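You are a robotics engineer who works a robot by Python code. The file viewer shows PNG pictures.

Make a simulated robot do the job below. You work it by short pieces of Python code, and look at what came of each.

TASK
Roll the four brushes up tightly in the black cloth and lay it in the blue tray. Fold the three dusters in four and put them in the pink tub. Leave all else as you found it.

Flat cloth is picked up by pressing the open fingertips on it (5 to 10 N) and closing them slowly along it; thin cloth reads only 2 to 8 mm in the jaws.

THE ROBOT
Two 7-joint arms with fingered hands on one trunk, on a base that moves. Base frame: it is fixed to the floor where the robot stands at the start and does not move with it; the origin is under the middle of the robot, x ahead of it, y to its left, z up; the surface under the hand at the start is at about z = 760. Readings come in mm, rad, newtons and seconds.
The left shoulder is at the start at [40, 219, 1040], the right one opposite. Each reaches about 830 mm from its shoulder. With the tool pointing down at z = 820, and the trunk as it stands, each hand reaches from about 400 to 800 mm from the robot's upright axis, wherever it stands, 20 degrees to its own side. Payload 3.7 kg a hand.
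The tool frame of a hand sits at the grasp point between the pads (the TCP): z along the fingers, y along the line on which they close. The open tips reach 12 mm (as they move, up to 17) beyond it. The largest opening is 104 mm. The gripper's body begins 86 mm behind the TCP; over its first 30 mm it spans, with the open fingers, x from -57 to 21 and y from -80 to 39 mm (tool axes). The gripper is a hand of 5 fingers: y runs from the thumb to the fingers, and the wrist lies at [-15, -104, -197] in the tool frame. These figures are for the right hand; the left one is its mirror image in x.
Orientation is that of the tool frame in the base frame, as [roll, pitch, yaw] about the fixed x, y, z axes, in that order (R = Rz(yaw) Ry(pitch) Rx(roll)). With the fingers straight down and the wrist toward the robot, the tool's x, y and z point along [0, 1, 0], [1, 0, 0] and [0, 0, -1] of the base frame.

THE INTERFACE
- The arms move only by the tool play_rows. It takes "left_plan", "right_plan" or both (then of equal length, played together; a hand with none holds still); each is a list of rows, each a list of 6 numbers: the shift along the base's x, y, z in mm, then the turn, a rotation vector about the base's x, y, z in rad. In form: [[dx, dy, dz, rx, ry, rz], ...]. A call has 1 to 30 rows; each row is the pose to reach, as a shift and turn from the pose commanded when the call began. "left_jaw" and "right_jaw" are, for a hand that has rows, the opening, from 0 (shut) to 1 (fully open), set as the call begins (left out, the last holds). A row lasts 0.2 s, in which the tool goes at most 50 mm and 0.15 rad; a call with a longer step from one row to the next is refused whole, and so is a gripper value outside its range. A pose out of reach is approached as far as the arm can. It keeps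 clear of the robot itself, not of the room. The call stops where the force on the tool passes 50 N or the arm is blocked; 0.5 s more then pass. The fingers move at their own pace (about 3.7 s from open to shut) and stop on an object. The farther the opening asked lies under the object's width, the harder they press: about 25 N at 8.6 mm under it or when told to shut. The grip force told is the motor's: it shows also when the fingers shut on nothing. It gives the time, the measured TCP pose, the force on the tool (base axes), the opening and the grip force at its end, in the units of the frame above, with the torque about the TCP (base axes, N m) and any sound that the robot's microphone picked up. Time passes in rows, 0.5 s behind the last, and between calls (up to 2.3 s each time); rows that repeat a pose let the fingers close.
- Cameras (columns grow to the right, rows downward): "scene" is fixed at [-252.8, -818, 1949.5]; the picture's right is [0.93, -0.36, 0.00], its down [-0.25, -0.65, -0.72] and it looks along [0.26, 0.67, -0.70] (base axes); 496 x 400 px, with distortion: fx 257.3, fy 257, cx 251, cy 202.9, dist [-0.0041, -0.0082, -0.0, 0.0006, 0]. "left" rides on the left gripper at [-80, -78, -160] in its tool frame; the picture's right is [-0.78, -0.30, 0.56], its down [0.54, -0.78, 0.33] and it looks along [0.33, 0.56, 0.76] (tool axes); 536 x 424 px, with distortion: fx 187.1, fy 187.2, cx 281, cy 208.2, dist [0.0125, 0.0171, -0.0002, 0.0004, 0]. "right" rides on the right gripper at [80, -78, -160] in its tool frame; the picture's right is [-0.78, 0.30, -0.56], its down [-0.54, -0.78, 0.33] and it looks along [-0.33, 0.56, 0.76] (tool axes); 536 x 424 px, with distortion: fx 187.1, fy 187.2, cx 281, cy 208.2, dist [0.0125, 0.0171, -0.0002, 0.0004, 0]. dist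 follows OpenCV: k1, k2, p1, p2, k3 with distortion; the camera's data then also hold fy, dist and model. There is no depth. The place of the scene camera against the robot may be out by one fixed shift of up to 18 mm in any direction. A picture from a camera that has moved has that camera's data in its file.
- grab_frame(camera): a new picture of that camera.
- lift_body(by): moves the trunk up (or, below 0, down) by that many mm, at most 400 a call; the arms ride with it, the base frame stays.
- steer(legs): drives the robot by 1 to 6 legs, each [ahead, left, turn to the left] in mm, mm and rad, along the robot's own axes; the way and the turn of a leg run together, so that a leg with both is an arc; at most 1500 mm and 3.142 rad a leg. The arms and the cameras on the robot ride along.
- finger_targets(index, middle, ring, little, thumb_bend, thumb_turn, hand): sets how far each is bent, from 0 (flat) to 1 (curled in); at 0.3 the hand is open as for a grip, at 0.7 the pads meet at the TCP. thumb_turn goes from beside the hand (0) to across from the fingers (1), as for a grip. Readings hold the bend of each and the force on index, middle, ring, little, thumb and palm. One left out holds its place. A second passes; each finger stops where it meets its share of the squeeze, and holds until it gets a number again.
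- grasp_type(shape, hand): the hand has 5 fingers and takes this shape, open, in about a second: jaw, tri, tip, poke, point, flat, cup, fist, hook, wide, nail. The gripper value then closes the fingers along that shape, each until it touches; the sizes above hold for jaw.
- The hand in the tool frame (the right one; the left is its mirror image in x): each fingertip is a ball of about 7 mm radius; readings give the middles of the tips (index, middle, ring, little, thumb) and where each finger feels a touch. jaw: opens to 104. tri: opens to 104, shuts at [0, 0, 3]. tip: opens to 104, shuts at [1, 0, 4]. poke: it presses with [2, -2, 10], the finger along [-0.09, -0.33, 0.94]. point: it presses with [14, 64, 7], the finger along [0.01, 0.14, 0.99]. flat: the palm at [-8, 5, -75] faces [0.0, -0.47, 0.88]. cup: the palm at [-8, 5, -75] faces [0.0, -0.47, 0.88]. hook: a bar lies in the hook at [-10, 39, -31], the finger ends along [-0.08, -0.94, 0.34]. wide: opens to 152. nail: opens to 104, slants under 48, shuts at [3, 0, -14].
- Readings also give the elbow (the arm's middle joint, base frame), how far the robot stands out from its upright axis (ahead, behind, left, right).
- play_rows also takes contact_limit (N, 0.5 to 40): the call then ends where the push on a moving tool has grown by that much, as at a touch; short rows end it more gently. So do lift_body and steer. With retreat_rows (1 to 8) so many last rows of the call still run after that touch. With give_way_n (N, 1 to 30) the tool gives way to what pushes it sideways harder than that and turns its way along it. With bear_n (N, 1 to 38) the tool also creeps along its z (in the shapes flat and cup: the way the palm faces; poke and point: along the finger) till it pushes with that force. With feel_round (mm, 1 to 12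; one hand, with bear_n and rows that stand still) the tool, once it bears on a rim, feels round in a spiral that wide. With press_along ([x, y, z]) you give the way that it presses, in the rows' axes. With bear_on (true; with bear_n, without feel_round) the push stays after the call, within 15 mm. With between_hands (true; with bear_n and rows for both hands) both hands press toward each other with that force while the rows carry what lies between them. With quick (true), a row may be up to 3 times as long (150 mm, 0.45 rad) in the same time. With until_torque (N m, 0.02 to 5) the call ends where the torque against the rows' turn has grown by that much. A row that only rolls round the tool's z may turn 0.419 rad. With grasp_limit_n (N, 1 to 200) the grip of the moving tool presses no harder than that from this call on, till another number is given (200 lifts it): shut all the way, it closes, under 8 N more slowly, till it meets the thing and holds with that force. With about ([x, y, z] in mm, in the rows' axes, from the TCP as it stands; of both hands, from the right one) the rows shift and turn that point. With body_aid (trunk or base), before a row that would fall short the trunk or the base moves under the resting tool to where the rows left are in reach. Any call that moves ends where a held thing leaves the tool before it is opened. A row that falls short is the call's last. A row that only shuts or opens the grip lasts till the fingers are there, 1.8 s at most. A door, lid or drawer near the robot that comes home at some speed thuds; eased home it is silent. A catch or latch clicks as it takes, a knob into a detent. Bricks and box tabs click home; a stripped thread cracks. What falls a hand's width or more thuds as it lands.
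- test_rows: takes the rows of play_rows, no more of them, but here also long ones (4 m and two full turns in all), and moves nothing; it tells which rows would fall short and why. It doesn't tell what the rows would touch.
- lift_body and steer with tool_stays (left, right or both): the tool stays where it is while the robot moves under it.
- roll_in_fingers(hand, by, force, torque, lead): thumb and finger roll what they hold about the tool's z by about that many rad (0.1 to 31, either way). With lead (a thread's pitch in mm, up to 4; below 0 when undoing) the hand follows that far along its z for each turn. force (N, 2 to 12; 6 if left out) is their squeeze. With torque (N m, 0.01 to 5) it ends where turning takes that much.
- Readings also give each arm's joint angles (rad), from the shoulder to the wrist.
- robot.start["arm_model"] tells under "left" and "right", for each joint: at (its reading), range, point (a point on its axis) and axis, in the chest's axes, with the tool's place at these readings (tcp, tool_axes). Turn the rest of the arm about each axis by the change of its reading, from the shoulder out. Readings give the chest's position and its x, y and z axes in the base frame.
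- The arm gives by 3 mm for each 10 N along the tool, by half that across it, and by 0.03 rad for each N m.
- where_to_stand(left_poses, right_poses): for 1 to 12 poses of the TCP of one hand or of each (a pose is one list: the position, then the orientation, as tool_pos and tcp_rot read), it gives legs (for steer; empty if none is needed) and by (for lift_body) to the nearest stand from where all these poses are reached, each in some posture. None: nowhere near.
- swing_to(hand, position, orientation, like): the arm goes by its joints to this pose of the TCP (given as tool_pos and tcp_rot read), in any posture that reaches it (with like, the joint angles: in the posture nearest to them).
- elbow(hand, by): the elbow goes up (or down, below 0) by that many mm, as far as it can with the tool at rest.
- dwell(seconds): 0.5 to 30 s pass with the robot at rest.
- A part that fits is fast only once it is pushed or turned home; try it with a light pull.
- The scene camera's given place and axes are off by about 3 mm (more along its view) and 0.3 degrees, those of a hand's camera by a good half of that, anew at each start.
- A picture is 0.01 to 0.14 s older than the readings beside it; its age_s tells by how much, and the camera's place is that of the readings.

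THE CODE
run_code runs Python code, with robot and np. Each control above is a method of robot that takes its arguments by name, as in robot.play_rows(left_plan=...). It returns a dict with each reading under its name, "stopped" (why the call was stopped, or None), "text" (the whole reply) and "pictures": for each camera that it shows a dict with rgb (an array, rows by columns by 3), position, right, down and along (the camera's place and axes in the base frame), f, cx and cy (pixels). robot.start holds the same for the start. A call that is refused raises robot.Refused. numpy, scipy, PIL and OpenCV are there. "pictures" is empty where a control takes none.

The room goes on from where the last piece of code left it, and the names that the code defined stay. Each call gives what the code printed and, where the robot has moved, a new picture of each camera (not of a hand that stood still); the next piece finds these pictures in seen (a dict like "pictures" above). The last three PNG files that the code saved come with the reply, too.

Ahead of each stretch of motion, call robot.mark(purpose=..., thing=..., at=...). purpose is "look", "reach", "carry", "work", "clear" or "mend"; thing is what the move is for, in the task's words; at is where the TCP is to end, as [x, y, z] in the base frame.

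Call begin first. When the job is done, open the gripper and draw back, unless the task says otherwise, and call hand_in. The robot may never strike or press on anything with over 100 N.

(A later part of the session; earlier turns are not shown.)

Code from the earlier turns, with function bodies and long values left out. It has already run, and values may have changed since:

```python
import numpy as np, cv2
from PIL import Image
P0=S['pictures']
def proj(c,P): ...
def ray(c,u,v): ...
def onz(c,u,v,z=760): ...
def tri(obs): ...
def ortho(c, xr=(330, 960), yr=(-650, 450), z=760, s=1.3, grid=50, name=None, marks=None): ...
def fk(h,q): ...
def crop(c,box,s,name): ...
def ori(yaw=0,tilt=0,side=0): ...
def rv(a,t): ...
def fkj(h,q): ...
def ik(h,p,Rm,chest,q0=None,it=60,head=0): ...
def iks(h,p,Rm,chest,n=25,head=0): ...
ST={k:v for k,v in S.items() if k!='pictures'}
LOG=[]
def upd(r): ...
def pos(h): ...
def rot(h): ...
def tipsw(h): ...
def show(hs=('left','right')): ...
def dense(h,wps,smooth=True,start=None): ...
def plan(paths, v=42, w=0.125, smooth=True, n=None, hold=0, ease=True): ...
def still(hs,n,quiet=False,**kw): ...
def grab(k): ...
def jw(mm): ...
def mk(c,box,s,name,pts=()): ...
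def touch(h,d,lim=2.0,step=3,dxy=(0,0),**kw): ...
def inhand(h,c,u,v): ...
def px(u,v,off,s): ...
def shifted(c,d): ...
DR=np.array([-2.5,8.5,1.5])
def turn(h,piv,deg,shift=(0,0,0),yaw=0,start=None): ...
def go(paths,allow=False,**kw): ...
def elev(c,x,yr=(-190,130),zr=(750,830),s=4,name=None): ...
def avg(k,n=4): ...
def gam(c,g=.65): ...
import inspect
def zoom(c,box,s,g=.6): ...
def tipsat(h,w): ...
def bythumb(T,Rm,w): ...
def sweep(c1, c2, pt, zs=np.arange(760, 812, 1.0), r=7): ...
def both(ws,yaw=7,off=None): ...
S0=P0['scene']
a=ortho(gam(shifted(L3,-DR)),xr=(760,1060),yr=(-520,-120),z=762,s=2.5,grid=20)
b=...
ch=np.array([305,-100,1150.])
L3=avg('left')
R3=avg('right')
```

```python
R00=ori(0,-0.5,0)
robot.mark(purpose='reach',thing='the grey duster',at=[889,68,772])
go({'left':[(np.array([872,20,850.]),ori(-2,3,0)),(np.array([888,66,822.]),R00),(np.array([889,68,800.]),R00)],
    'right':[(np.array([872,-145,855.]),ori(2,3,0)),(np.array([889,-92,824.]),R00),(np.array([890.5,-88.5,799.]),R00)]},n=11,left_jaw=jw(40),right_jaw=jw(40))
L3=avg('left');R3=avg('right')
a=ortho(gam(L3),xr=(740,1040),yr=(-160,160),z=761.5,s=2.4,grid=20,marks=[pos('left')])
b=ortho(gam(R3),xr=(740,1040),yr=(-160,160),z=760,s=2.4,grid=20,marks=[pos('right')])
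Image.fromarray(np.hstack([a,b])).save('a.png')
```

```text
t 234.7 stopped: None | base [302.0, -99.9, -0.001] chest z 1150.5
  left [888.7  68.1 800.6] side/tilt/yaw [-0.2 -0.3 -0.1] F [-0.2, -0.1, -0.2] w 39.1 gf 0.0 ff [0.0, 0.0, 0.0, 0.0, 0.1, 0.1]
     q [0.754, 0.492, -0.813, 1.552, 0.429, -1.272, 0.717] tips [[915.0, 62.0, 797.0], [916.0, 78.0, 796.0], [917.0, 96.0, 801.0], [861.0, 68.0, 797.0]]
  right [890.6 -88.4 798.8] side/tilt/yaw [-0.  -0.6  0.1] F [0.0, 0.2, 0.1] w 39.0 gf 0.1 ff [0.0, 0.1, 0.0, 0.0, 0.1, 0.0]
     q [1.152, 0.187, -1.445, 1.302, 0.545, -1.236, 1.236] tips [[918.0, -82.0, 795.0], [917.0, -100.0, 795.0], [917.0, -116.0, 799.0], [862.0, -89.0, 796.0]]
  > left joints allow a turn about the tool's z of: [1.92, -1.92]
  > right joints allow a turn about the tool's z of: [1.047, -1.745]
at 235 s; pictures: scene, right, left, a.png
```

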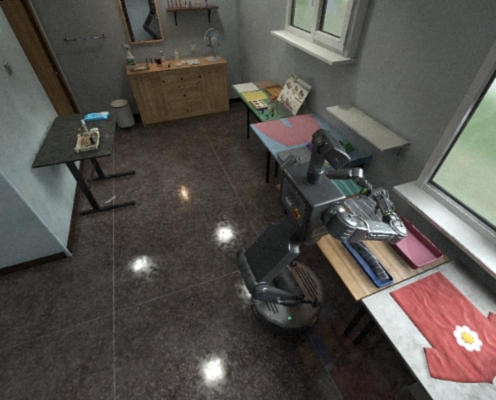

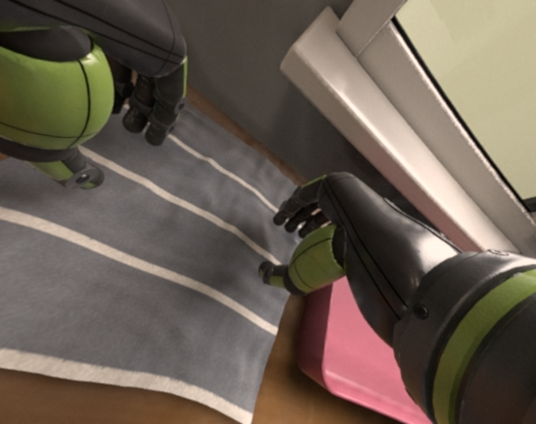

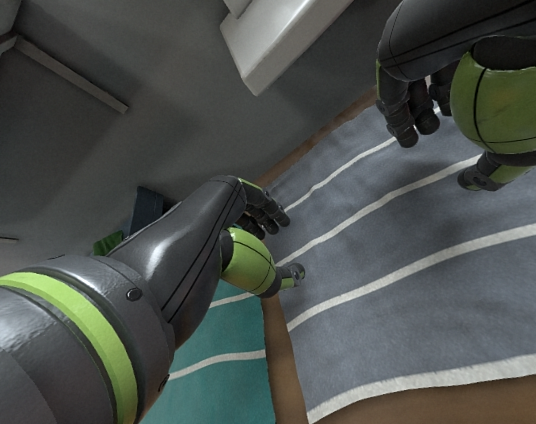

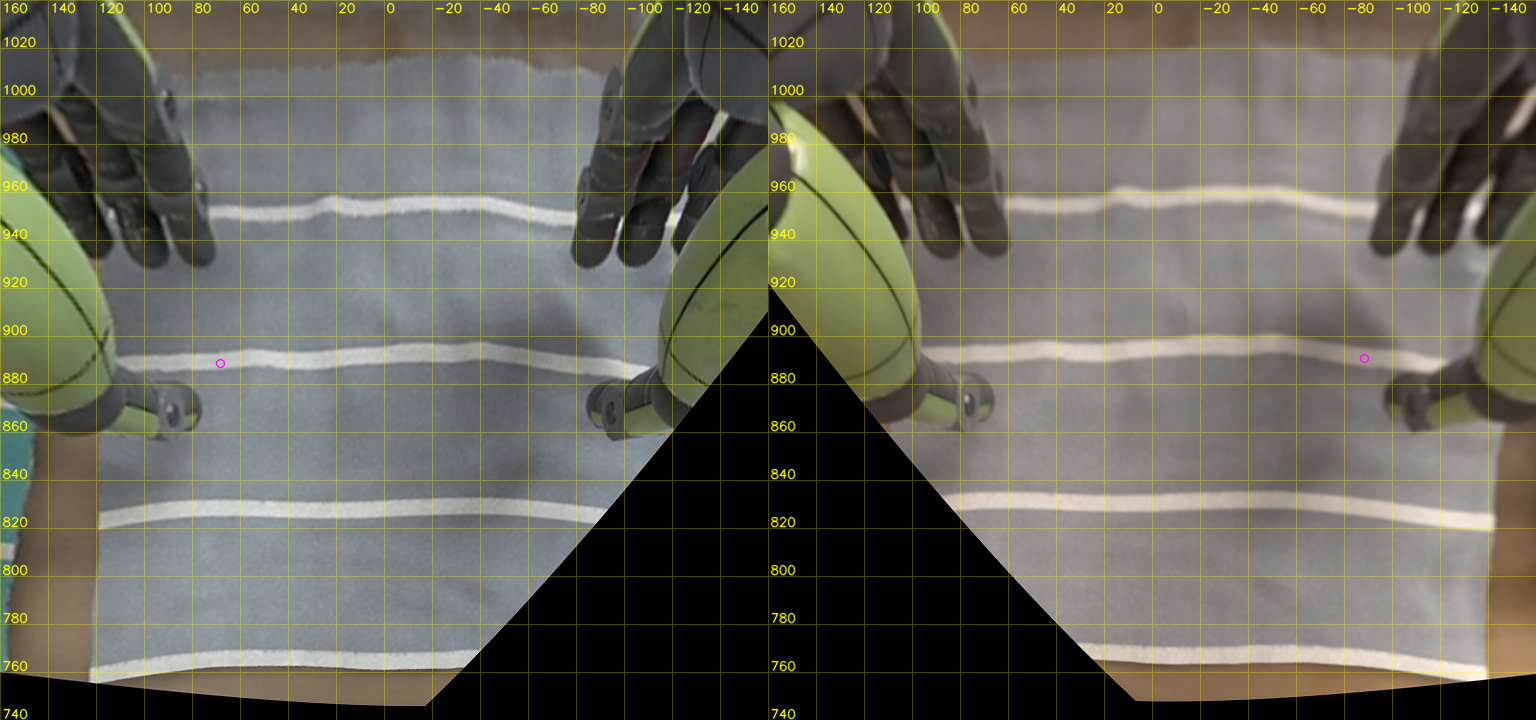

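```python
H2=('left','right')
go({'left':[(np.array([887.3,68,774.5]),R00)],'right':[(np.array([889.5,-88.5,772.5]),R00)]},n=4,quiet=True)
still(H2,5,bear_n=7)
robot.mark(purpose='work',thing='the grey duster',at=[887,68,920])
still(H2,10,bear_n=7,left_jaw=0,right_jaw=0,grasp_limit_n=12)
go({h:[(pos(h)+[0,0,35],None)] for h in H2},n=5)
L3=avg('left');R3=avg('right')
Image.fromarray(np.hstack([gam(L3)['rgb'],gam(R3)['rgb']])).resize((1608,636),Image.BICUBIC).save('b.png')
```

```text
t 237.2 stopped: None | base [302.0, -99.9, -0.001] chest z 1150.9
  left [887.4  67.5 772. ] side/tilt/yaw [-0.  -0.8 -0.1] F [-0.8, 0.8, 6.8] w 39.5 gf 0.0 ff [0.0, 0.0, 0.0, 0.0, 0.0, 0.0]
     q [0.712, 0.476, -0.827, 1.499, 0.384, -1.197, 0.723] tips [[914.0, 62.0, 768.0], [915.0, 78.0, 768.0], [915.0, 95.0, 772.0], [859.0, 68.0, 769.0]]
  right [889.6 -87.7 768.7] side/tilt/yaw [ 0.  -0.3 -0.2] F [-0.2, -0.3, 7.2] w 39.7 gf 0.1 ff [0.1, 0.0, 0.1, 0.0, 0.0, 0.0]
     q [1.101, 0.161, -1.456, 1.227, 0.508, -1.176, 1.237] tips [[917.0, -82.0, 765.0], [916.0, -99.0, 765.0], [916.0, -116.0, 768.0], [861.0, -88.0, 766.0]]
  > left joints allow a turn about the tool's z of: [1.745, -1.745]
  > right joints allow a turn about the tool's z of: [1.047, -1.571]
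t 241.3 stopped: None | base [302.0, -99.9, -0.001] chest z 1150.8
  left [887.8  67.2 772.4] side/tilt/yaw [ 0.  -1.2 -0.1] F [-0.5, 0.5, 7.7] w 0.0 gf 11.9 ff [0.1, 0.0, 0.0, 0.0, 0.0, 0.1]
     q [0.71, 0.476, -0.827, 1.504, 0.379, -1.194, 0.726] tips [[892.0, 61.0, 768.0], [890.0, 77.0, 769.0], [888.0, 94.0, 772.0], [879.0, 68.0, 768.0]]
  right [889.8 -86.8 769.8] side/tilt/yaw [ 0.1 -0.7 -0.1] F [0.4, 1.0, 6.0] w 0.0 gf 12.5 ff [0.0, 0.0, 0.0, 0.0, 0.1, 0.0]
     q [1.101, 0.162, -1.456, 1.234, 0.499, -1.178, 1.243] tips [[891.0, -80.0, 766.0], [892.0, -97.0, 766.0], [889.0, -115.0, 769.0], [880.0, -87.0, 765.0]]
  > left joints allow a turn about the tool's z of: [1.745, -1.745]
  > right joints allow a turn about the tool's z of: [1.047, -1.571]
t 242.7 stopped: None | base [302.0, -99.9, -0.001] chest z 1150.7
  left [887.5  68.3 802.1] side/tilt/yaw [ 0.1 -0.8 -0.1] F [-0.2, 0.0, -0.7] w 0.0 gf 12.1 ff [0.1, 0.0, 0.0, 0.0, 0.0, 0.0]
     q [0.744, 0.492, -0.805, 1.567, 0.414, -1.279, 0.717] tips [[891.0, 62.0, 799.0], [889.0, 78.0, 797.0], [888.0, 95.0, 802.0], [882.0, 69.0, 800.0]]
  right [889.3 -88.1 800.2] side/tilt/yaw [-0.1 -0.4 -0.2] F [-0.2, 0.3, -0.2] w 0.0 gf 3.1 ff [0.0, 0.0, 0.1, 0.1, 0.0, 0.0]
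     q [1.138, 0.185, -1.422, 1.309, 0.534, -1.255, 1.225] tips [[893.0, -82.0, 796.0], [892.0, -99.0, 796.0], [892.0, -116.0, 800.0], [885.0, -90.0, 798.0]]
  > left joints allow a turn about the tool's z of: [1.92, -1.92]
  > right joints allow a turn about the tool's z of: [1.047, -1.745]
at 243 s; pictures: scene, right, left, b.png
```

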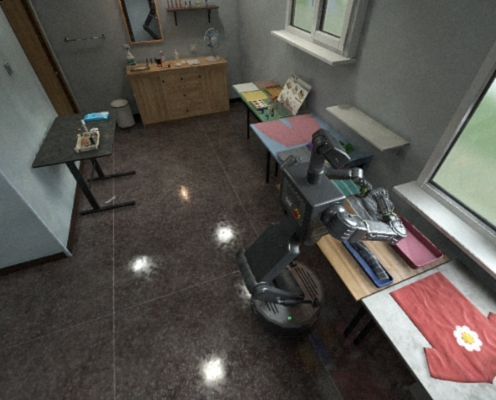

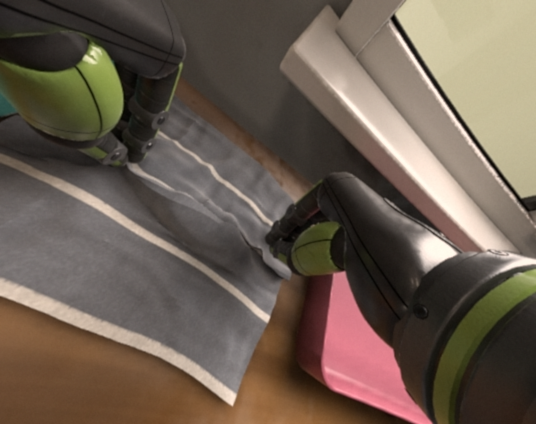

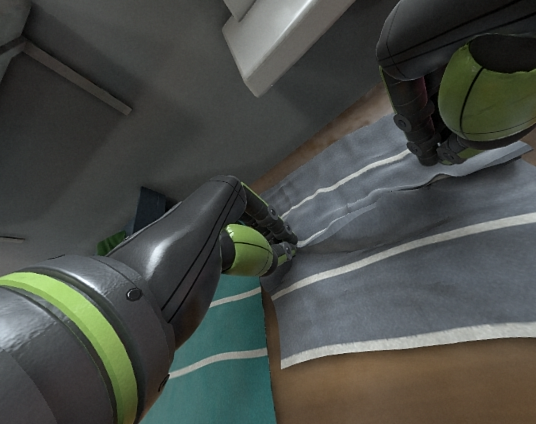

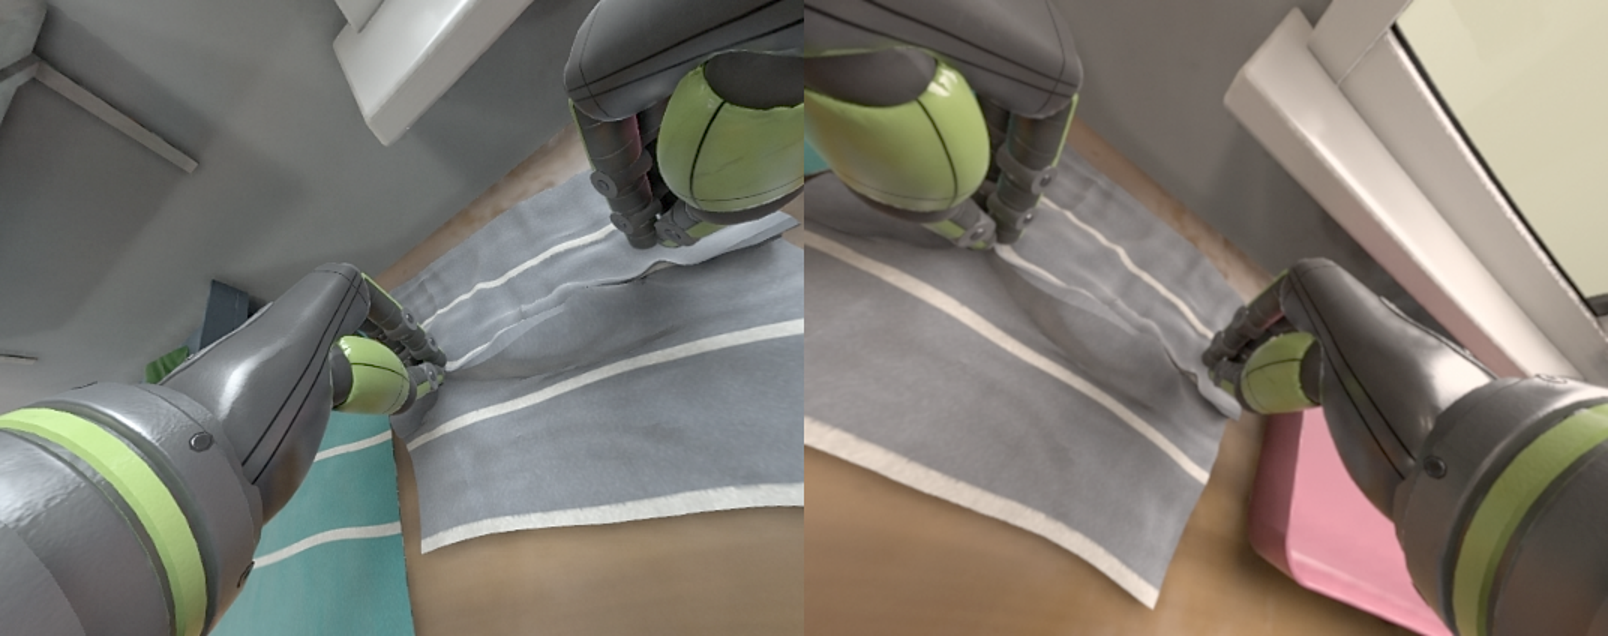

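```python
L3=avg('left',6);R3=avg('right',6)
Image.fromarray(zoom(L3,(260,90,536,300),5,.8)).save('a.png')
Image.fromarray(zoom(R3,(90,120,330,340),5,.8)).save('b.png')
a=ortho(gam(shifted(L3,-DR)),xr=(760,1020),yr=(-160,140),z=765,s=2.6,grid=20,marks=[pos('right')])
b=ortho(gam(R3),xr=(760,1020),yr=(-160,140),z=765,s=2.6,grid=20,marks=[pos('right')])
Image.fromarray(np.hstack([a,b])).save('c.png')
for e in LOG[-2:]:
    for h in H2: print(h,e[h+'_bend'],e[h+'_fingertips'],e.get(h+'_touch'))
```

```text
left [0.7, 0.71, 0.72, 0.72, 0.7, 1.0] [[-6.3, 4.4, 4.3], [10.1, 2.0, 3.0], [27.2, 0.4, 0.3], [42.2, 2.4, -11.8], [0.5, -8.7, 4.4]] None
right [0.7, 0.71, 0.72, 0.72, 0.7, 1.0] [[6.4, 0.8, 3.9], [-10.1, 2.4, 3.9], [-28.1, -0.5, 0.4], [-42.4, 2.1, -12.0], [0.1, -10.1, 4.6]] None
left [0.7, 0.71, 0.72, 0.72, 0.7, 1.0] [[-6.2, 3.2, 3.4], [10.1, 1.8, 5.5], [27.2, 0.4, 0.3], [42.2, 2.4, -11.8], [0.8, -5.4, 2.2]] None
right [0.7, 0.71, 0.71, 0.71, 0.7, 1.0] [[5.8, 3.4, 4.2], [-11.3, 3.2, 4.2], [-27.4, 3.3, 0.2], [-42.4, 6.1, -12.2], [-2.3, -4.3, 2.5]] None
at 243 s; pictures: a.png, b.png, c.png
```

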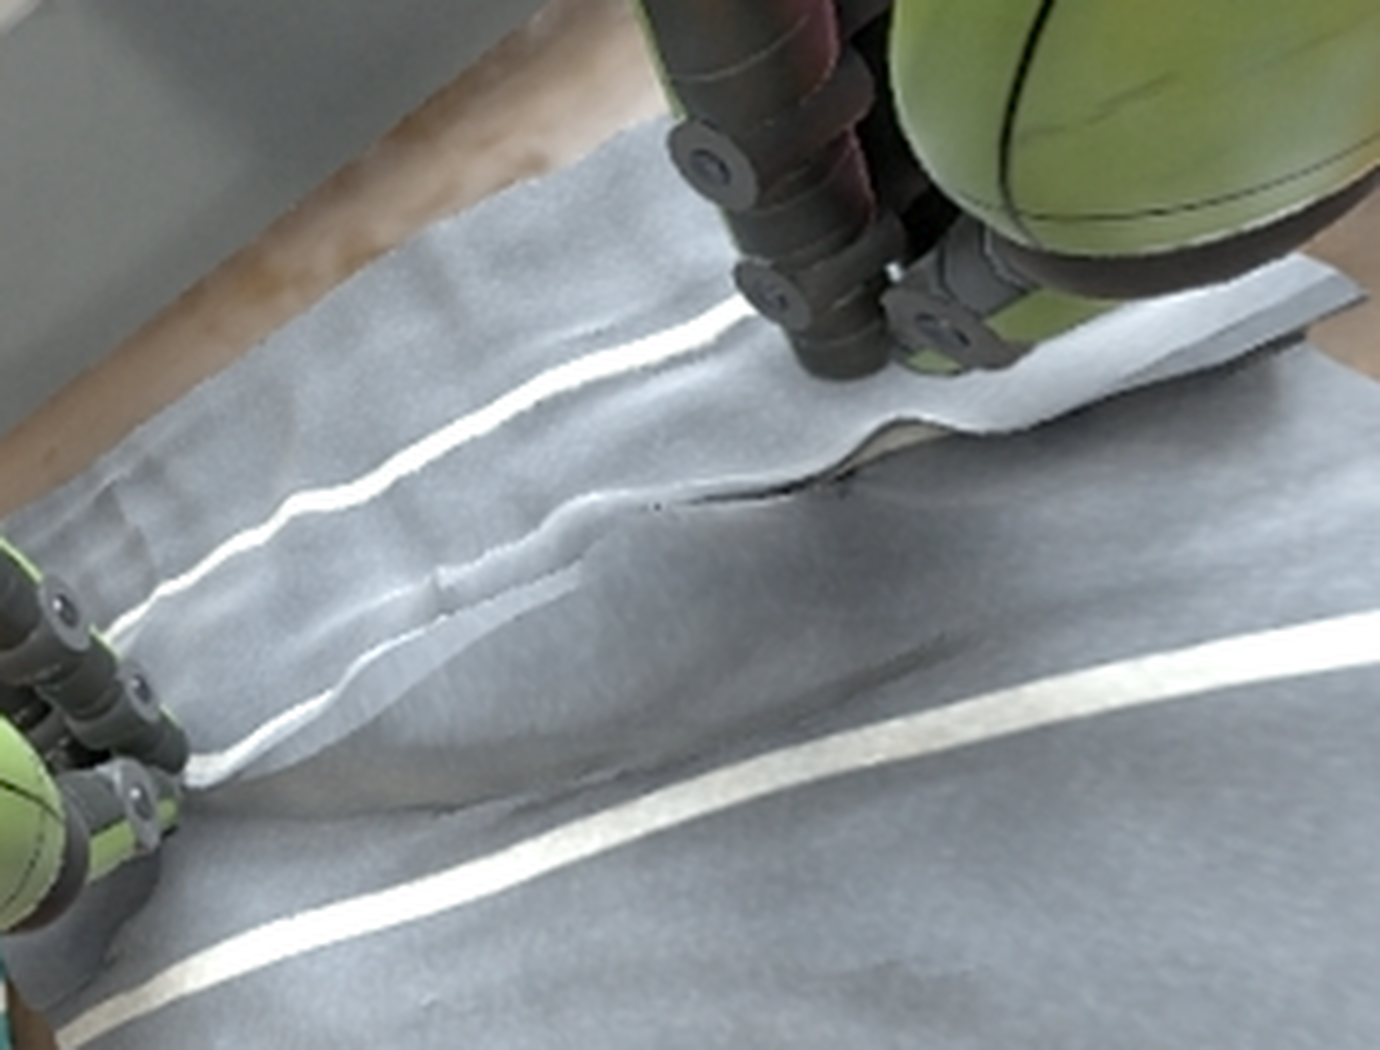

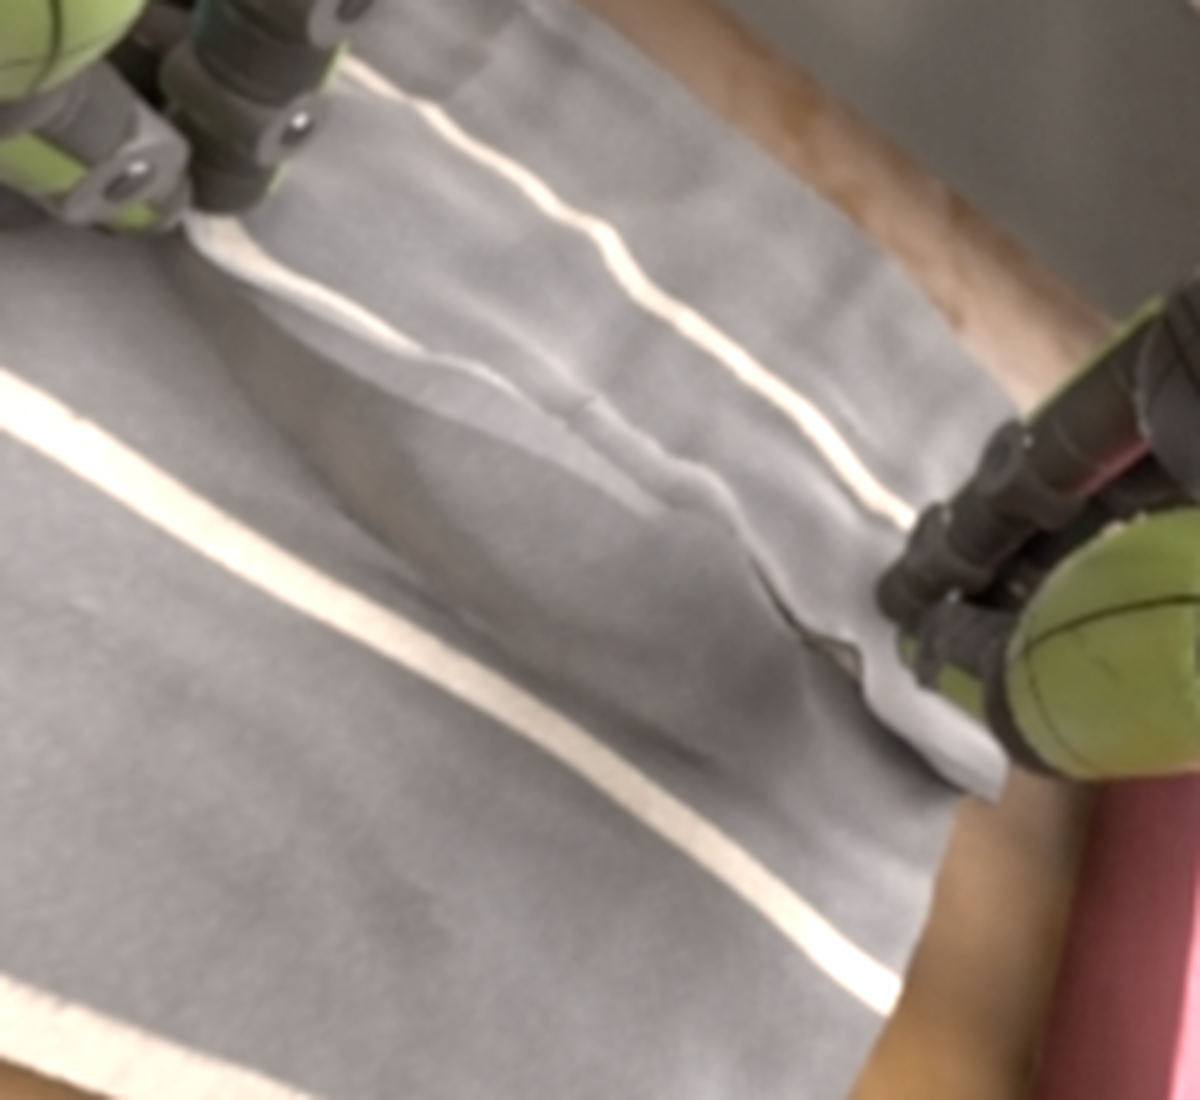

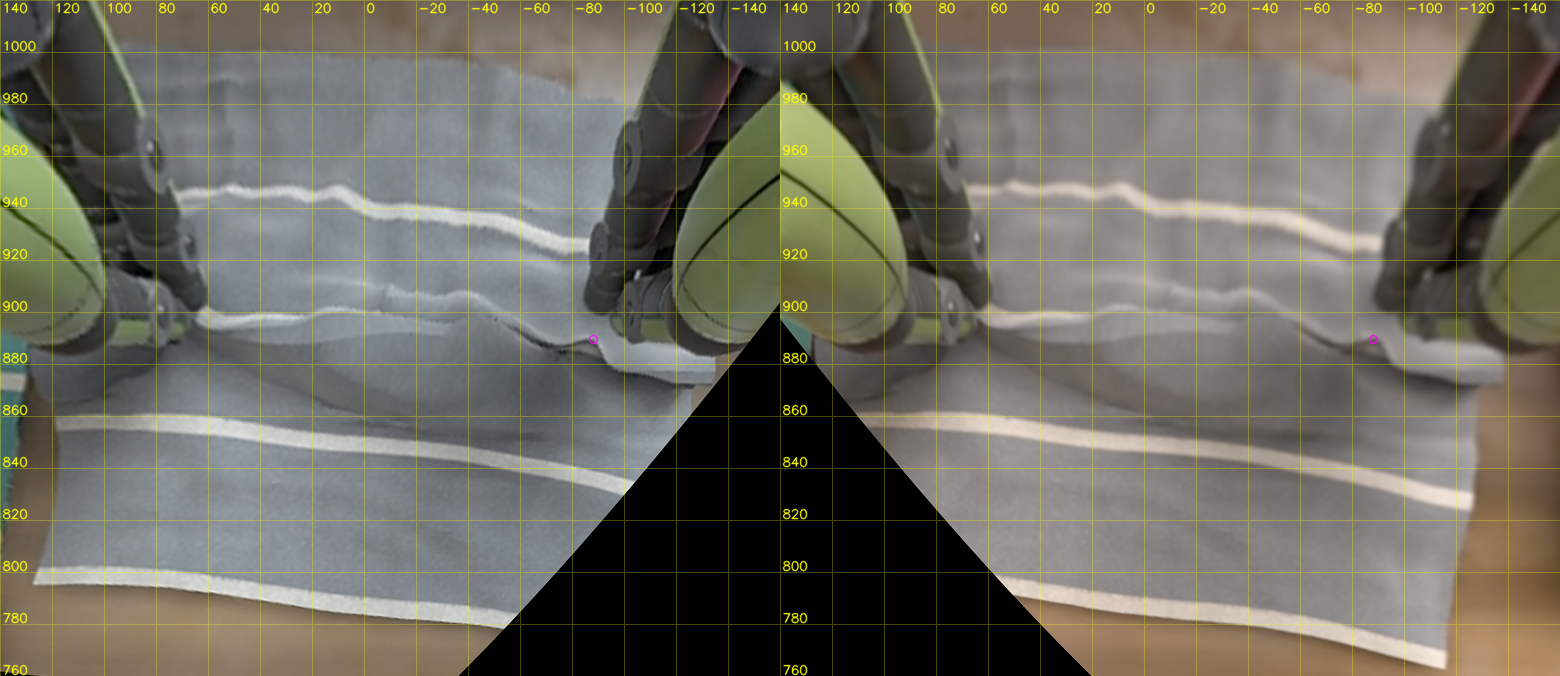

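```python
robot.mark(purpose='mend',thing='the grey duster',at=[879,-86,769])
go({'right':[(np.array([881,-86,800.]),R00),(np.array([879,-86,794.]),R00),(np.array([879,-86,772.]),R00)]},n=9,right_jaw=jw(28),grasp_limit_n=7,quiet=True)
show(('right',))
L3=avg('left');
still(('right',),4,bear_n=6)
still(('right',),10,bear_n=6,right_jaw=0,grasp_limit_n=7)
L4=avg('left');R4=avg('right')
Image.fromarray(np.vstack([zoom(L3,(260,90,536,300),4,.8),zoom(L4,(260,90,536,300),4,.8)])).save('a.png')
print(ST['right_bend'],ST['right_fingertips'])
```

```text
t 244.9 stopped: None | base [302.0, -99.9, -0.001] chest z 1150.8
  right [878.7 -86.4 771.9] side/tilt/yaw [-0.1 -0.4 -0.2] F [0.0, 0.1, 0.0] w 28.3 gf 0.1 ff [0.0, 0.0, 0.0, 0.0, 0.1, 0.1]
     q [1.086, 0.18, -1.44, 1.299, 0.478, -1.225, 1.255] tips [[900.0, -81.0, 768.0], [900.0, -97.0, 768.0], [899.0, -115.0, 772.0], [856.0, -87.0, 769.0]]
  > right joints allow a turn about the tool's z of: [1.047, -1.745]
t 246.1 stopped: None | base [302.0, -99.9, -0.001] chest z 1150.7
  right [879.2 -85.4 768.8] side/tilt/yaw [-0.1 -0.4 -0.1] F [-0.3, -0.4, 5.8] w 28.7 gf 0.1 ff [0.0, 0.0, 0.0, 0.1, 0.0, 0.0]
     q [1.079, 0.173, -1.44, 1.285, 0.475, -1.215, 1.251] tips [[900.0, -80.0, 765.0], [900.0, -97.0, 765.0], [900.0, -114.0, 769.0], [857.0, -87.0, 765.0]]
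  > right joints allow a turn about the tool's z of: [1.047, -1.745]
t 249.7 stopped: None | base [302.0, -99.9, -0.001] chest z 1150.7
  right [879.6 -84.7 769.5] side/tilt/yaw [ 0.1 -0.5  0. ] F [-0.8, 0.8, 5.9] w 0.0 gf 7.1 ff [0.0, 0.1, 0.0, 0.0, 0.0, 0.0]
     q [1.08, 0.173, -1.438, 1.285, 0.475, -1.213, 1.251] tips [[883.0, -78.0, 766.0], [883.0, -97.0, 765.0], [880.0, -113.0, 768.0], [868.0, -85.0, 766.0]]
  > right joints allow a turn about the tool's z of: [1.047, -1.745]
[0.69, 0.71, 0.71, 0.72, 0.7, 1.0] [[7.0, 3.3, 3.9], [-12.0, 3.0, 4.8], [-28.5, 0.1, 1.7], [-42.6, 2.4, -12.0], [-0.3, -11.8, 3.8]]
at 250 s; pictures: scene, right, a.png
```

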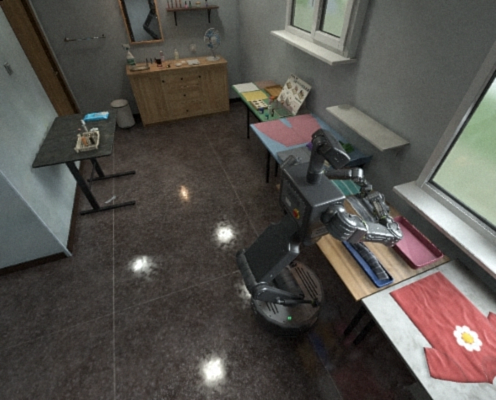

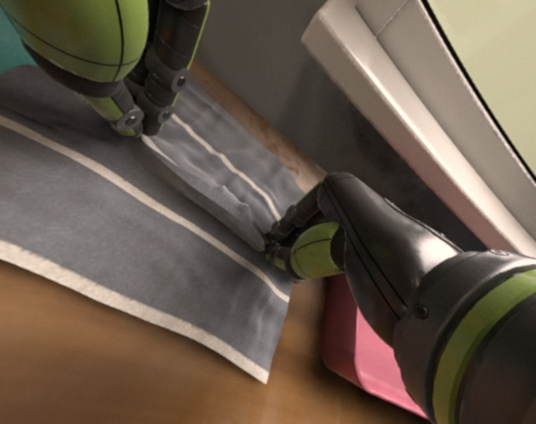

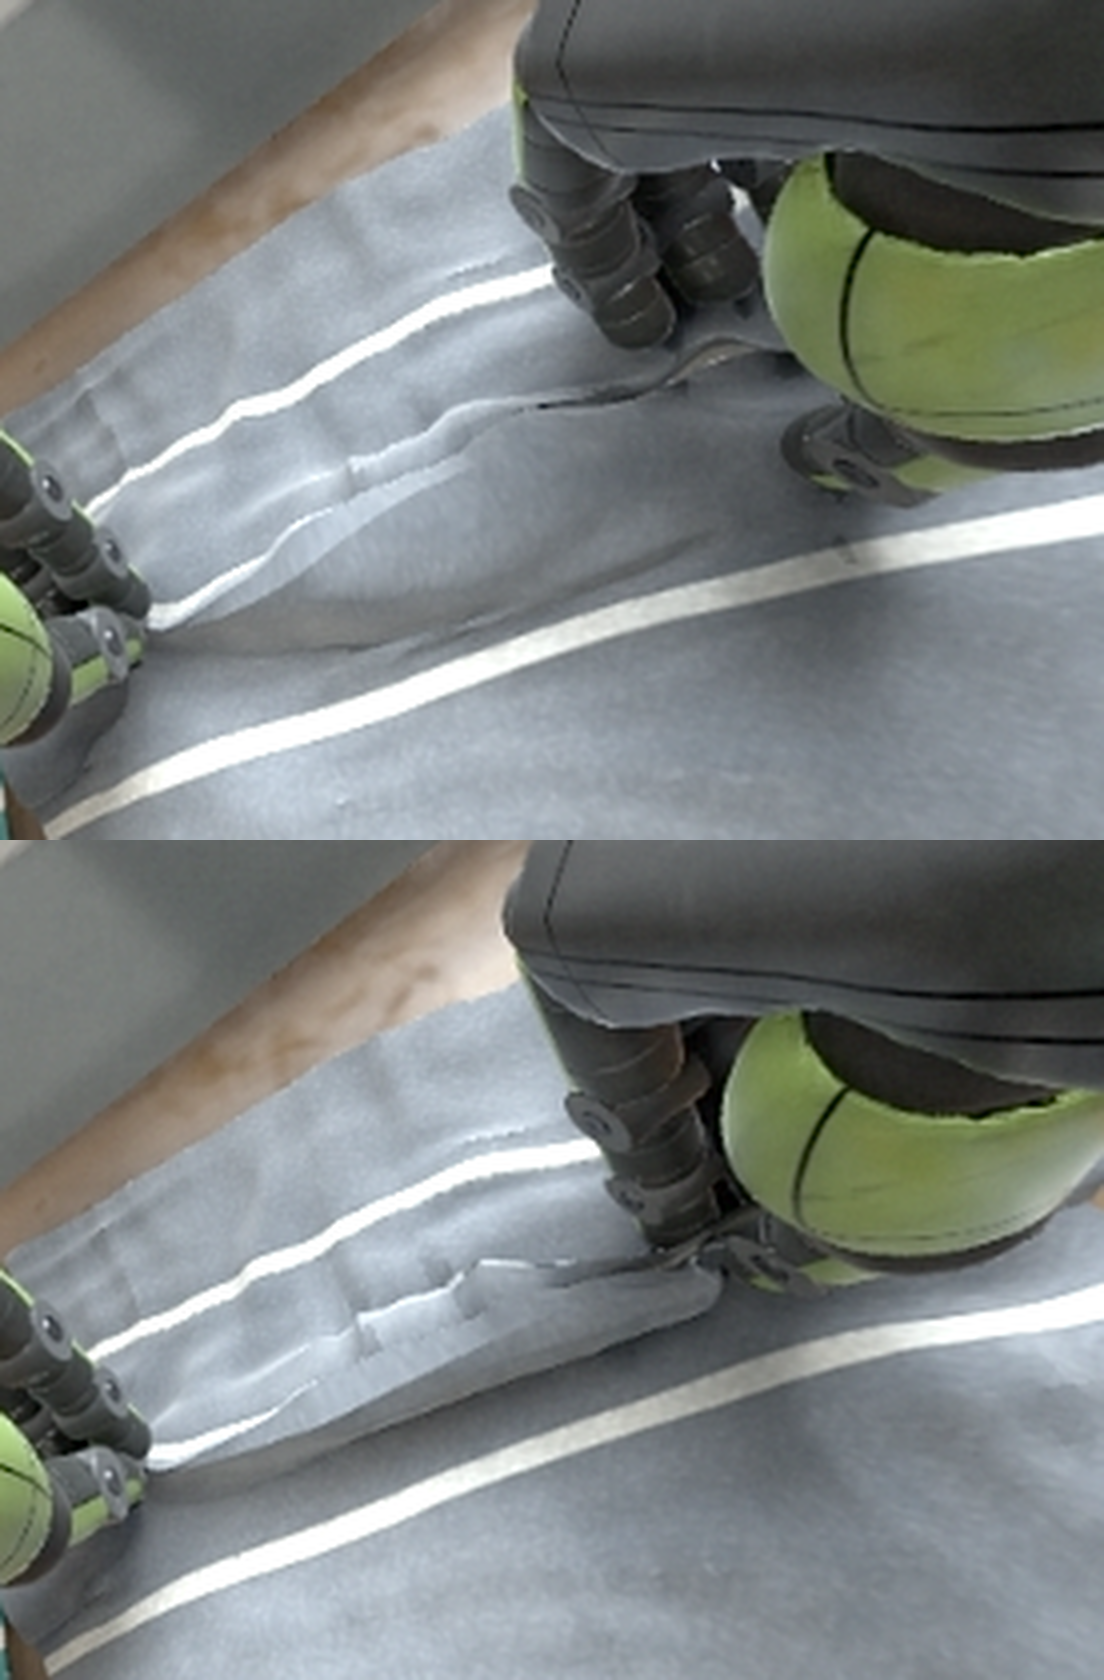

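```python
robot.mark(purpose='work',thing='the grey duster',at=[887,68,920])
go({'left':[(pos('left')+[0,0,2],None),(np.array([886,68,835.]),R00)],'right':[(pos('right')+[2,-1,18],None),(np.array([886,-89,822.]),R00)]},n=7,allow=True)
L4=avg('left');R4=avg('right')
Image.fromarray(np.hstack([gam(L4)['rgb'],gam(R4)['rgb']])).resize((1608,636),Image.BICUBIC).save('b.png')
print(ST['right_bend'],ST['right_fingertips'],ST['left_fingertips'])
```

```text
t 252.1 stopped: None | base [302.0, -99.9, -0.001] chest z 1150.8
  left [885.6  68.5 834.1] side/tilt/yaw [ 0.1 -0.3 -0.1] F [-0.4, -0.8, -0.5] w 0.0 gf 11.8 ff [0.0, 0.1, 0.0, 0.0, 0.0, 0.0]
     q [0.787, 0.499, -0.782, 1.614, 0.454, -1.368, 0.707] tips [[889.0, 62.0, 831.0], [887.0, 79.0, 829.0], [886.0, 96.0, 834.0], [880.0, 69.0, 832.0]]
  right [885.4 -89.8 818.4] side/tilt/yaw [ 0.1 -0.4 -0.2] F [0.2, 0.8, -0.1] w 0.0 gf 7.2 ff [0.1, 0.1, 0.1, 0.0, 0.1, 0.1]
     q [1.143, 0.202, -1.382, 1.363, 0.536, -1.307, 1.208] tips [[889.0, -83.0, 815.0], [889.0, -100.0, 813.0], [885.0, -118.0, 817.0], [874.0, -90.0, 815.0]]
  > left joints allow a turn about the tool's z of: [1.92, -2.094]
  > right joints allow a turn about the tool's z of: [1.222, -1.745]
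[0.69, 0.71, 0.71, 0.72, 0.7, 1.0] [[7.0, 3.3, 3.9], [-10.1, 3.1, 5.5], [-28.5, 0.1, 1.7], [-42.6, 2.4, -12.0], [-0.4, -11.0, 3.4]] [[-6.2, 3.2, 3.4], [10.1, 1.8, 5.5], [27.2, 0.4, 0.3], [42.2, 2.4, -11.8], [0.8, -5.4, 2.2]]
at 252 s; pictures: scene, right, left, b.png
```

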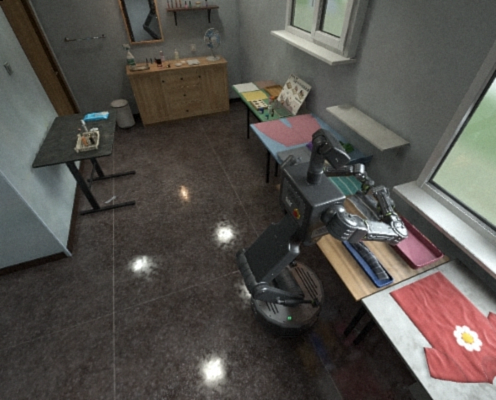

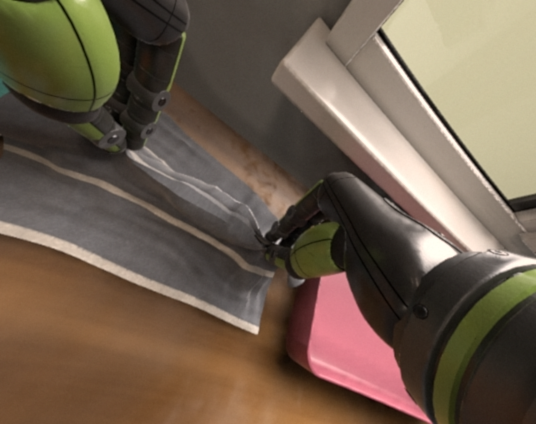

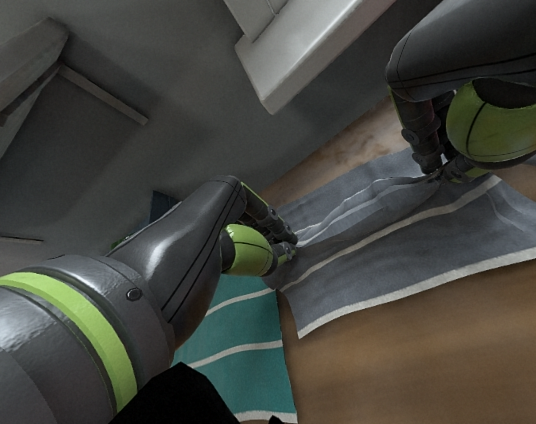

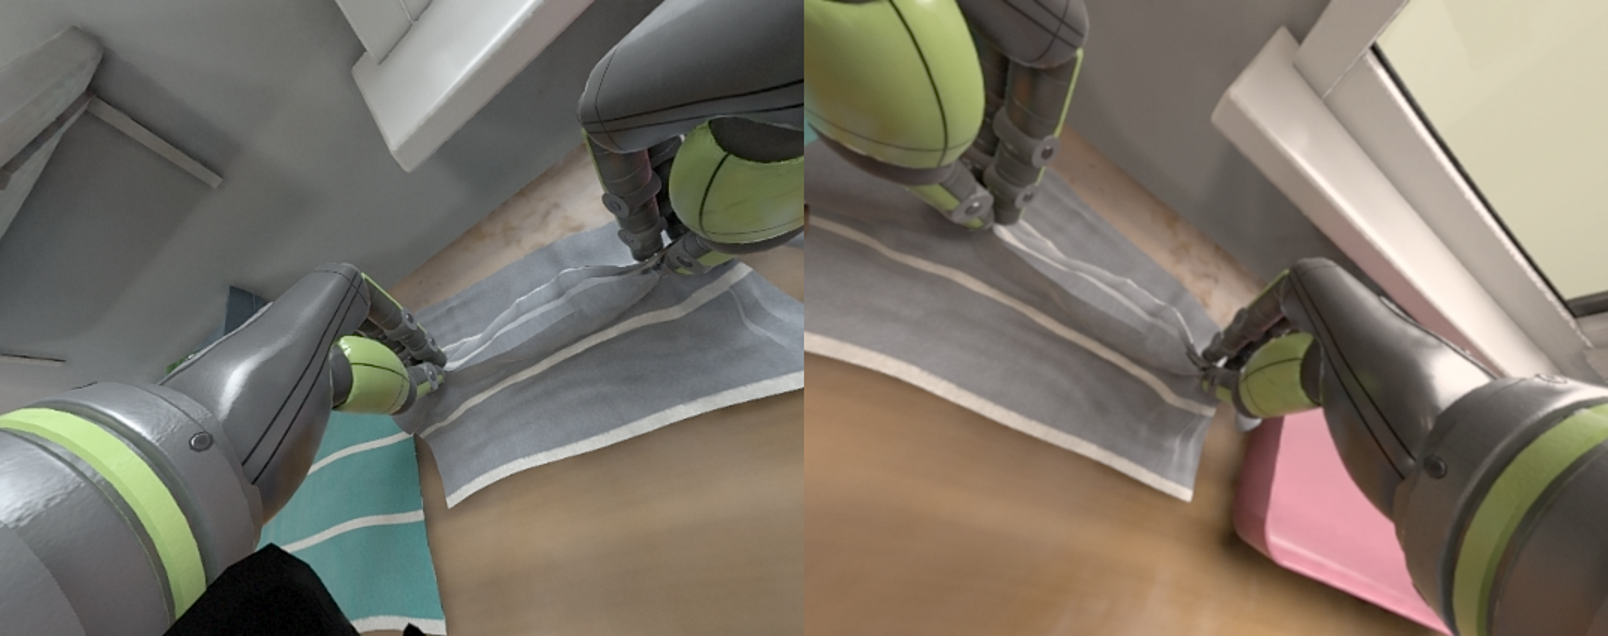

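```python
go({'left':[(np.array([884,69,902.]),ori(0,-6,0))],'right':[(np.array([886,-91,882.]),ori(0,-6,0))]},n=7,allow=True)
L4=avg('left');R4=avg('right');S4=avg('scene',6)
Image.fromarray(np.hstack([gam(L4)['rgb'],gam(R4)['rgb']])).resize((1608,636),Image.BICUBIC).save('b.png')
Image.fromarray(zoom(S4,(320,160,440,260),9,.8)).save('a.png')
```

```text
t 253.9 stopped: None | base [302.0, -99.9, -0.001] chest z 1150.6
  left [883.7  68.4 901.5] side/tilt/yaw [-0.  -6.2  0.3] F [-0.2, -0.8, -0.4] w 0.0 gf 11.9 ff [0.0, 0.0, 0.0, 0.0, 0.0, 0.0]
     q [0.834, 0.531, -0.74, 1.768, 0.44, -1.464, 0.74] tips [[887.0, 62.0, 898.0], [886.0, 79.0, 896.0], [884.0, 96.0, 901.0], [879.0, 69.0, 899.0]]
  right [886.1 -90.9 882.5] side/tilt/yaw [-0.3 -5.9  0.2] F [-0.1, 0.8, 0.4] w 0.0 gf 6.7 ff [0.1, 0.0, 0.0, 0.0, 0.1, 0.0]
     q [1.227, 0.243, -1.367, 1.511, 0.522, -1.405, 1.243] tips [[890.0, -84.0, 879.0], [890.0, -101.0, 877.0], [886.0, -119.0, 881.0], [876.0, -91.0, 878.0]]
  > left joints allow a turn about the tool's z of: [2.443, -2.443]
  > right joints allow a turn about the tool's z of: [1.571, -2.094]
at 255 s; pictures: scene, right, left, b.png, a.png
```

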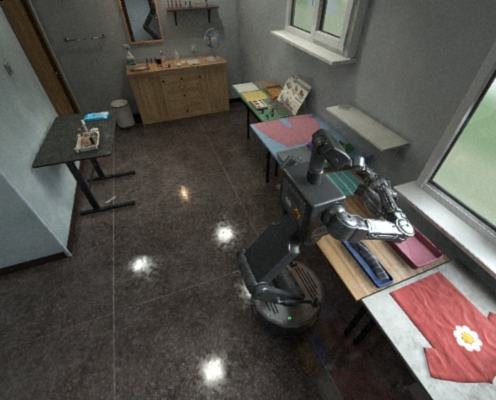

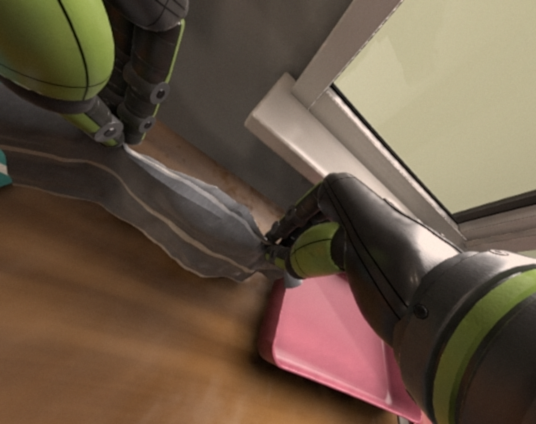

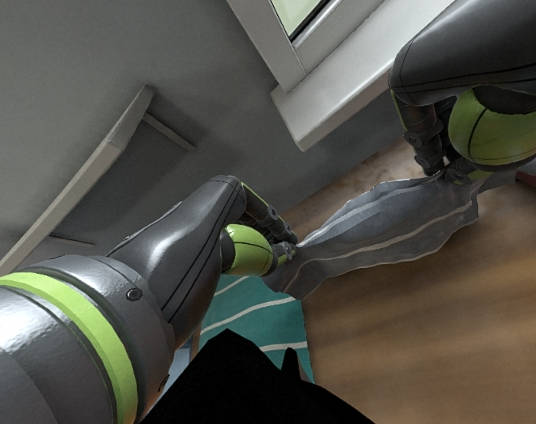

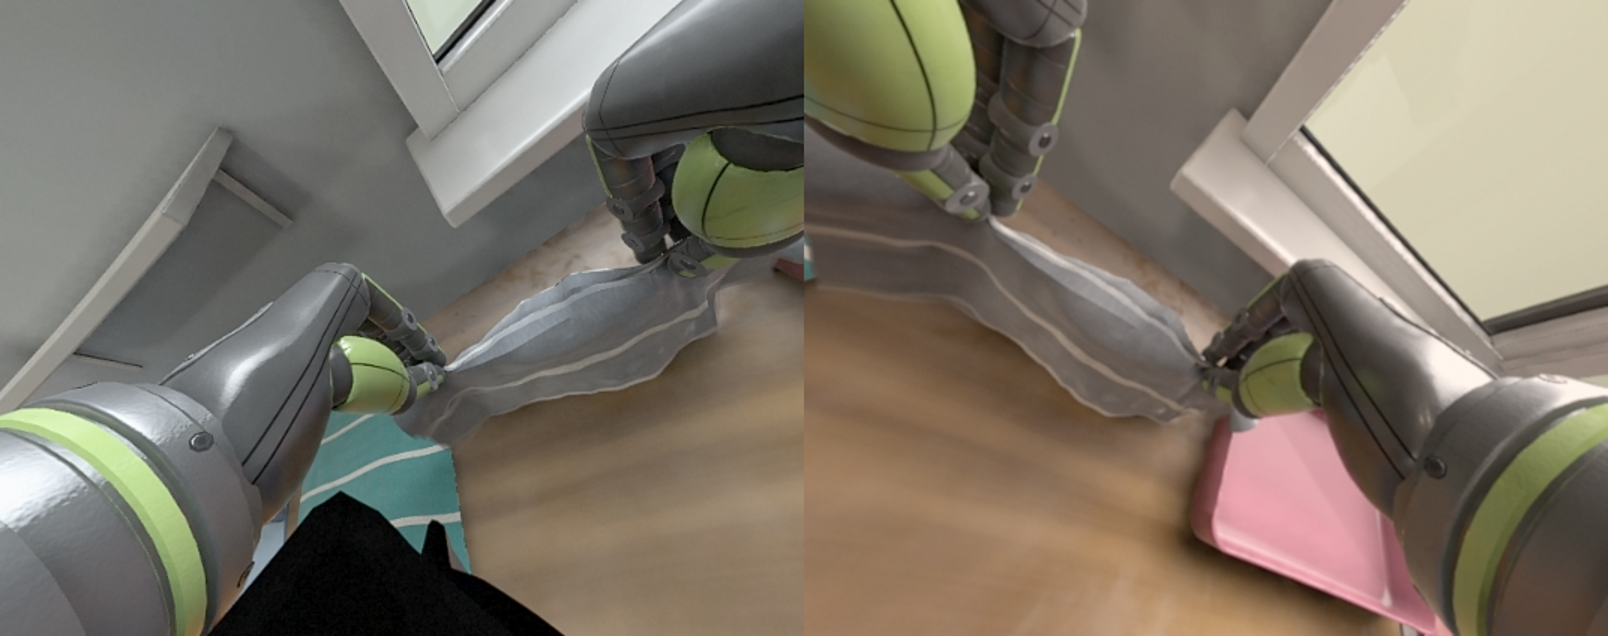

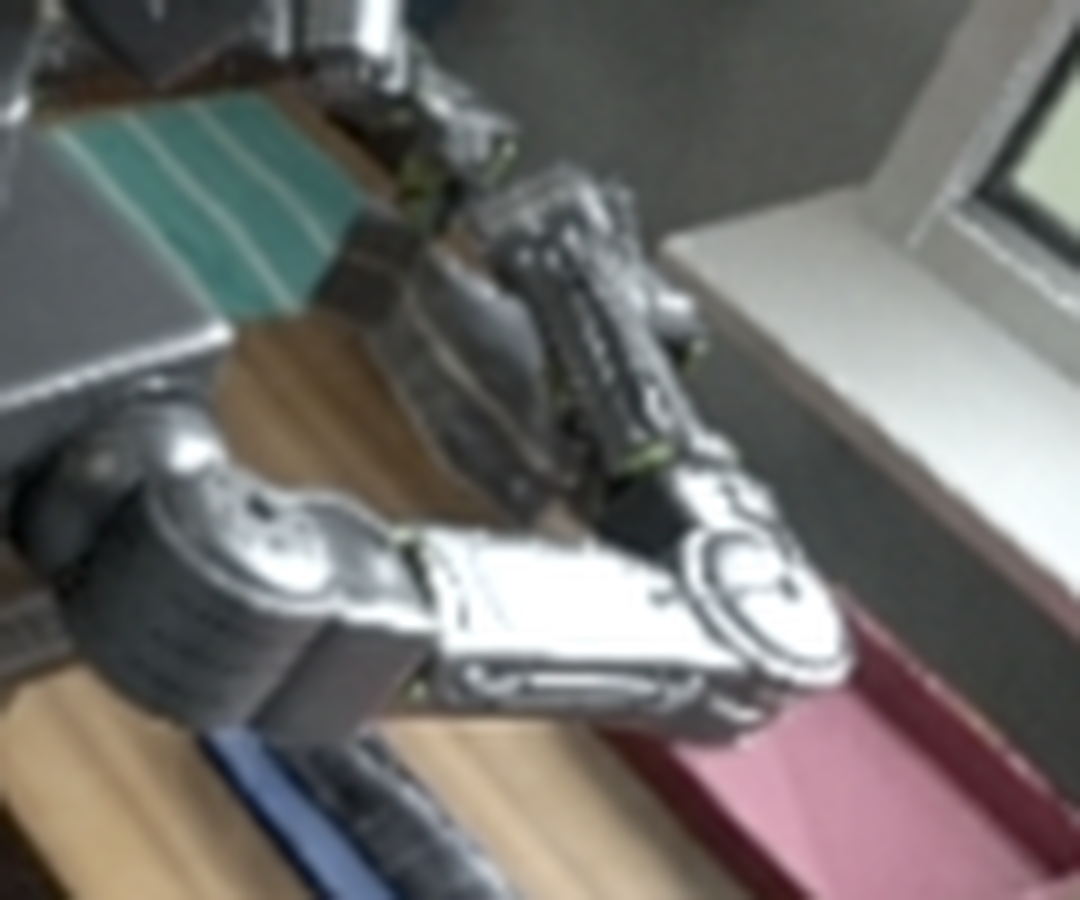

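```python
W=[((858,888),-12,(5,-19)),((815,853),-21,(11,-16)),((772,812),-29,(16,-10)),((748,792),-33,(19,-5)),((724,782),-35,(21,-2))]
P={'left':[(np.array([x,69,z*1.]),ori(0,t,0)) for (x,z),t,d in W],'right':[(np.array([x+d[0],-91,z+d[1]*1.]),ori(0,t,0)) for (x,z),t,d in W]}
go(P,test=True)
robot.mark(purpose='work',thing='the grey duster',at=[724,69,782])
go(P,n=11,allow=True)
L4=avg('left');R4=avg('right');S4=avg('scene',6)
Image.fromarray(np.hstack([gam(L4)['rgb'],gam(R4)['rgb']])).resize((1608,636),Image.BICUBIC).save('b.png')
a=ortho(gam(L4),xr=(680,920),yr=(-160,160),z=765,s=2.4,grid=20)
b=ortho(gam(shifted(R4,DR)),xr=(680,920),yr=(-160,160),z=765,s=2.4,grid=20)
Image.fromarray(np.hstack([a,b])).save('a.png')
```

```text
7 rows every row is in reach
left fingertips at the last pose, as now bent (base frame): [[729.0, 63.0, 781.0], [730.0, 79.0, 780.0], [724.0, 97.0, 783.0], [719.0, 111.0, 794.0], [722.0, 70.0, 777.0]]
right fingertips at the last pose, as now bent (base frame): [[750.0, -85.0, 778.0], [750.0, -103.0, 777.0], [745.0, -120.0, 779.0], [740.0, -135.0, 791.0], [738.0, -92.0, 770.0]]
t 257.8 stopped: None | base [302.0, -99.9, -0.001] chest z 1150.7
  left [723.7  69.1 782.6] side/tilt/yaw [ -0.4 -34.6   0.1] F [-0.1, -2.3, -0.8] w 0.0 gf 11.7 ff [0.0, 0.0, 0.0, 0.0, 0.0, 0.1]
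     q [0.003, 0.745, -0.853, 2.164, -0.735, -1.018, 1.384] tips [[730.0, 63.0, 782.0], [728.0, 79.0, 779.0], [724.0, 96.0, 782.0], [721.0, 70.0, 778.0]]
  right [743.9 -90.8 780.5] side/tilt/yaw [ -0.2 -35.4   0.3] F [-0.2, 2.4, 0.2] w 0.0 gf 6.5 ff [0.1, 0.0, 0.0, 0.0, 0.0, 0.1]
     q [0.848, 0.298, -1.803, 1.866, -0.473, -1.663, 1.772] tips [[749.0, -84.0, 779.0], [750.0, -101.0, 778.0], [745.0, -119.0, 779.0], [737.0, -91.0, 771.0]]
  > left joints allow a turn about the tool's z of: [1.92, -1.745]
  > right joints allow a turn about the tool's z of: [1.222, -2.094]
at 258 s; pictures: scene, right, left, b.png, a.png
```

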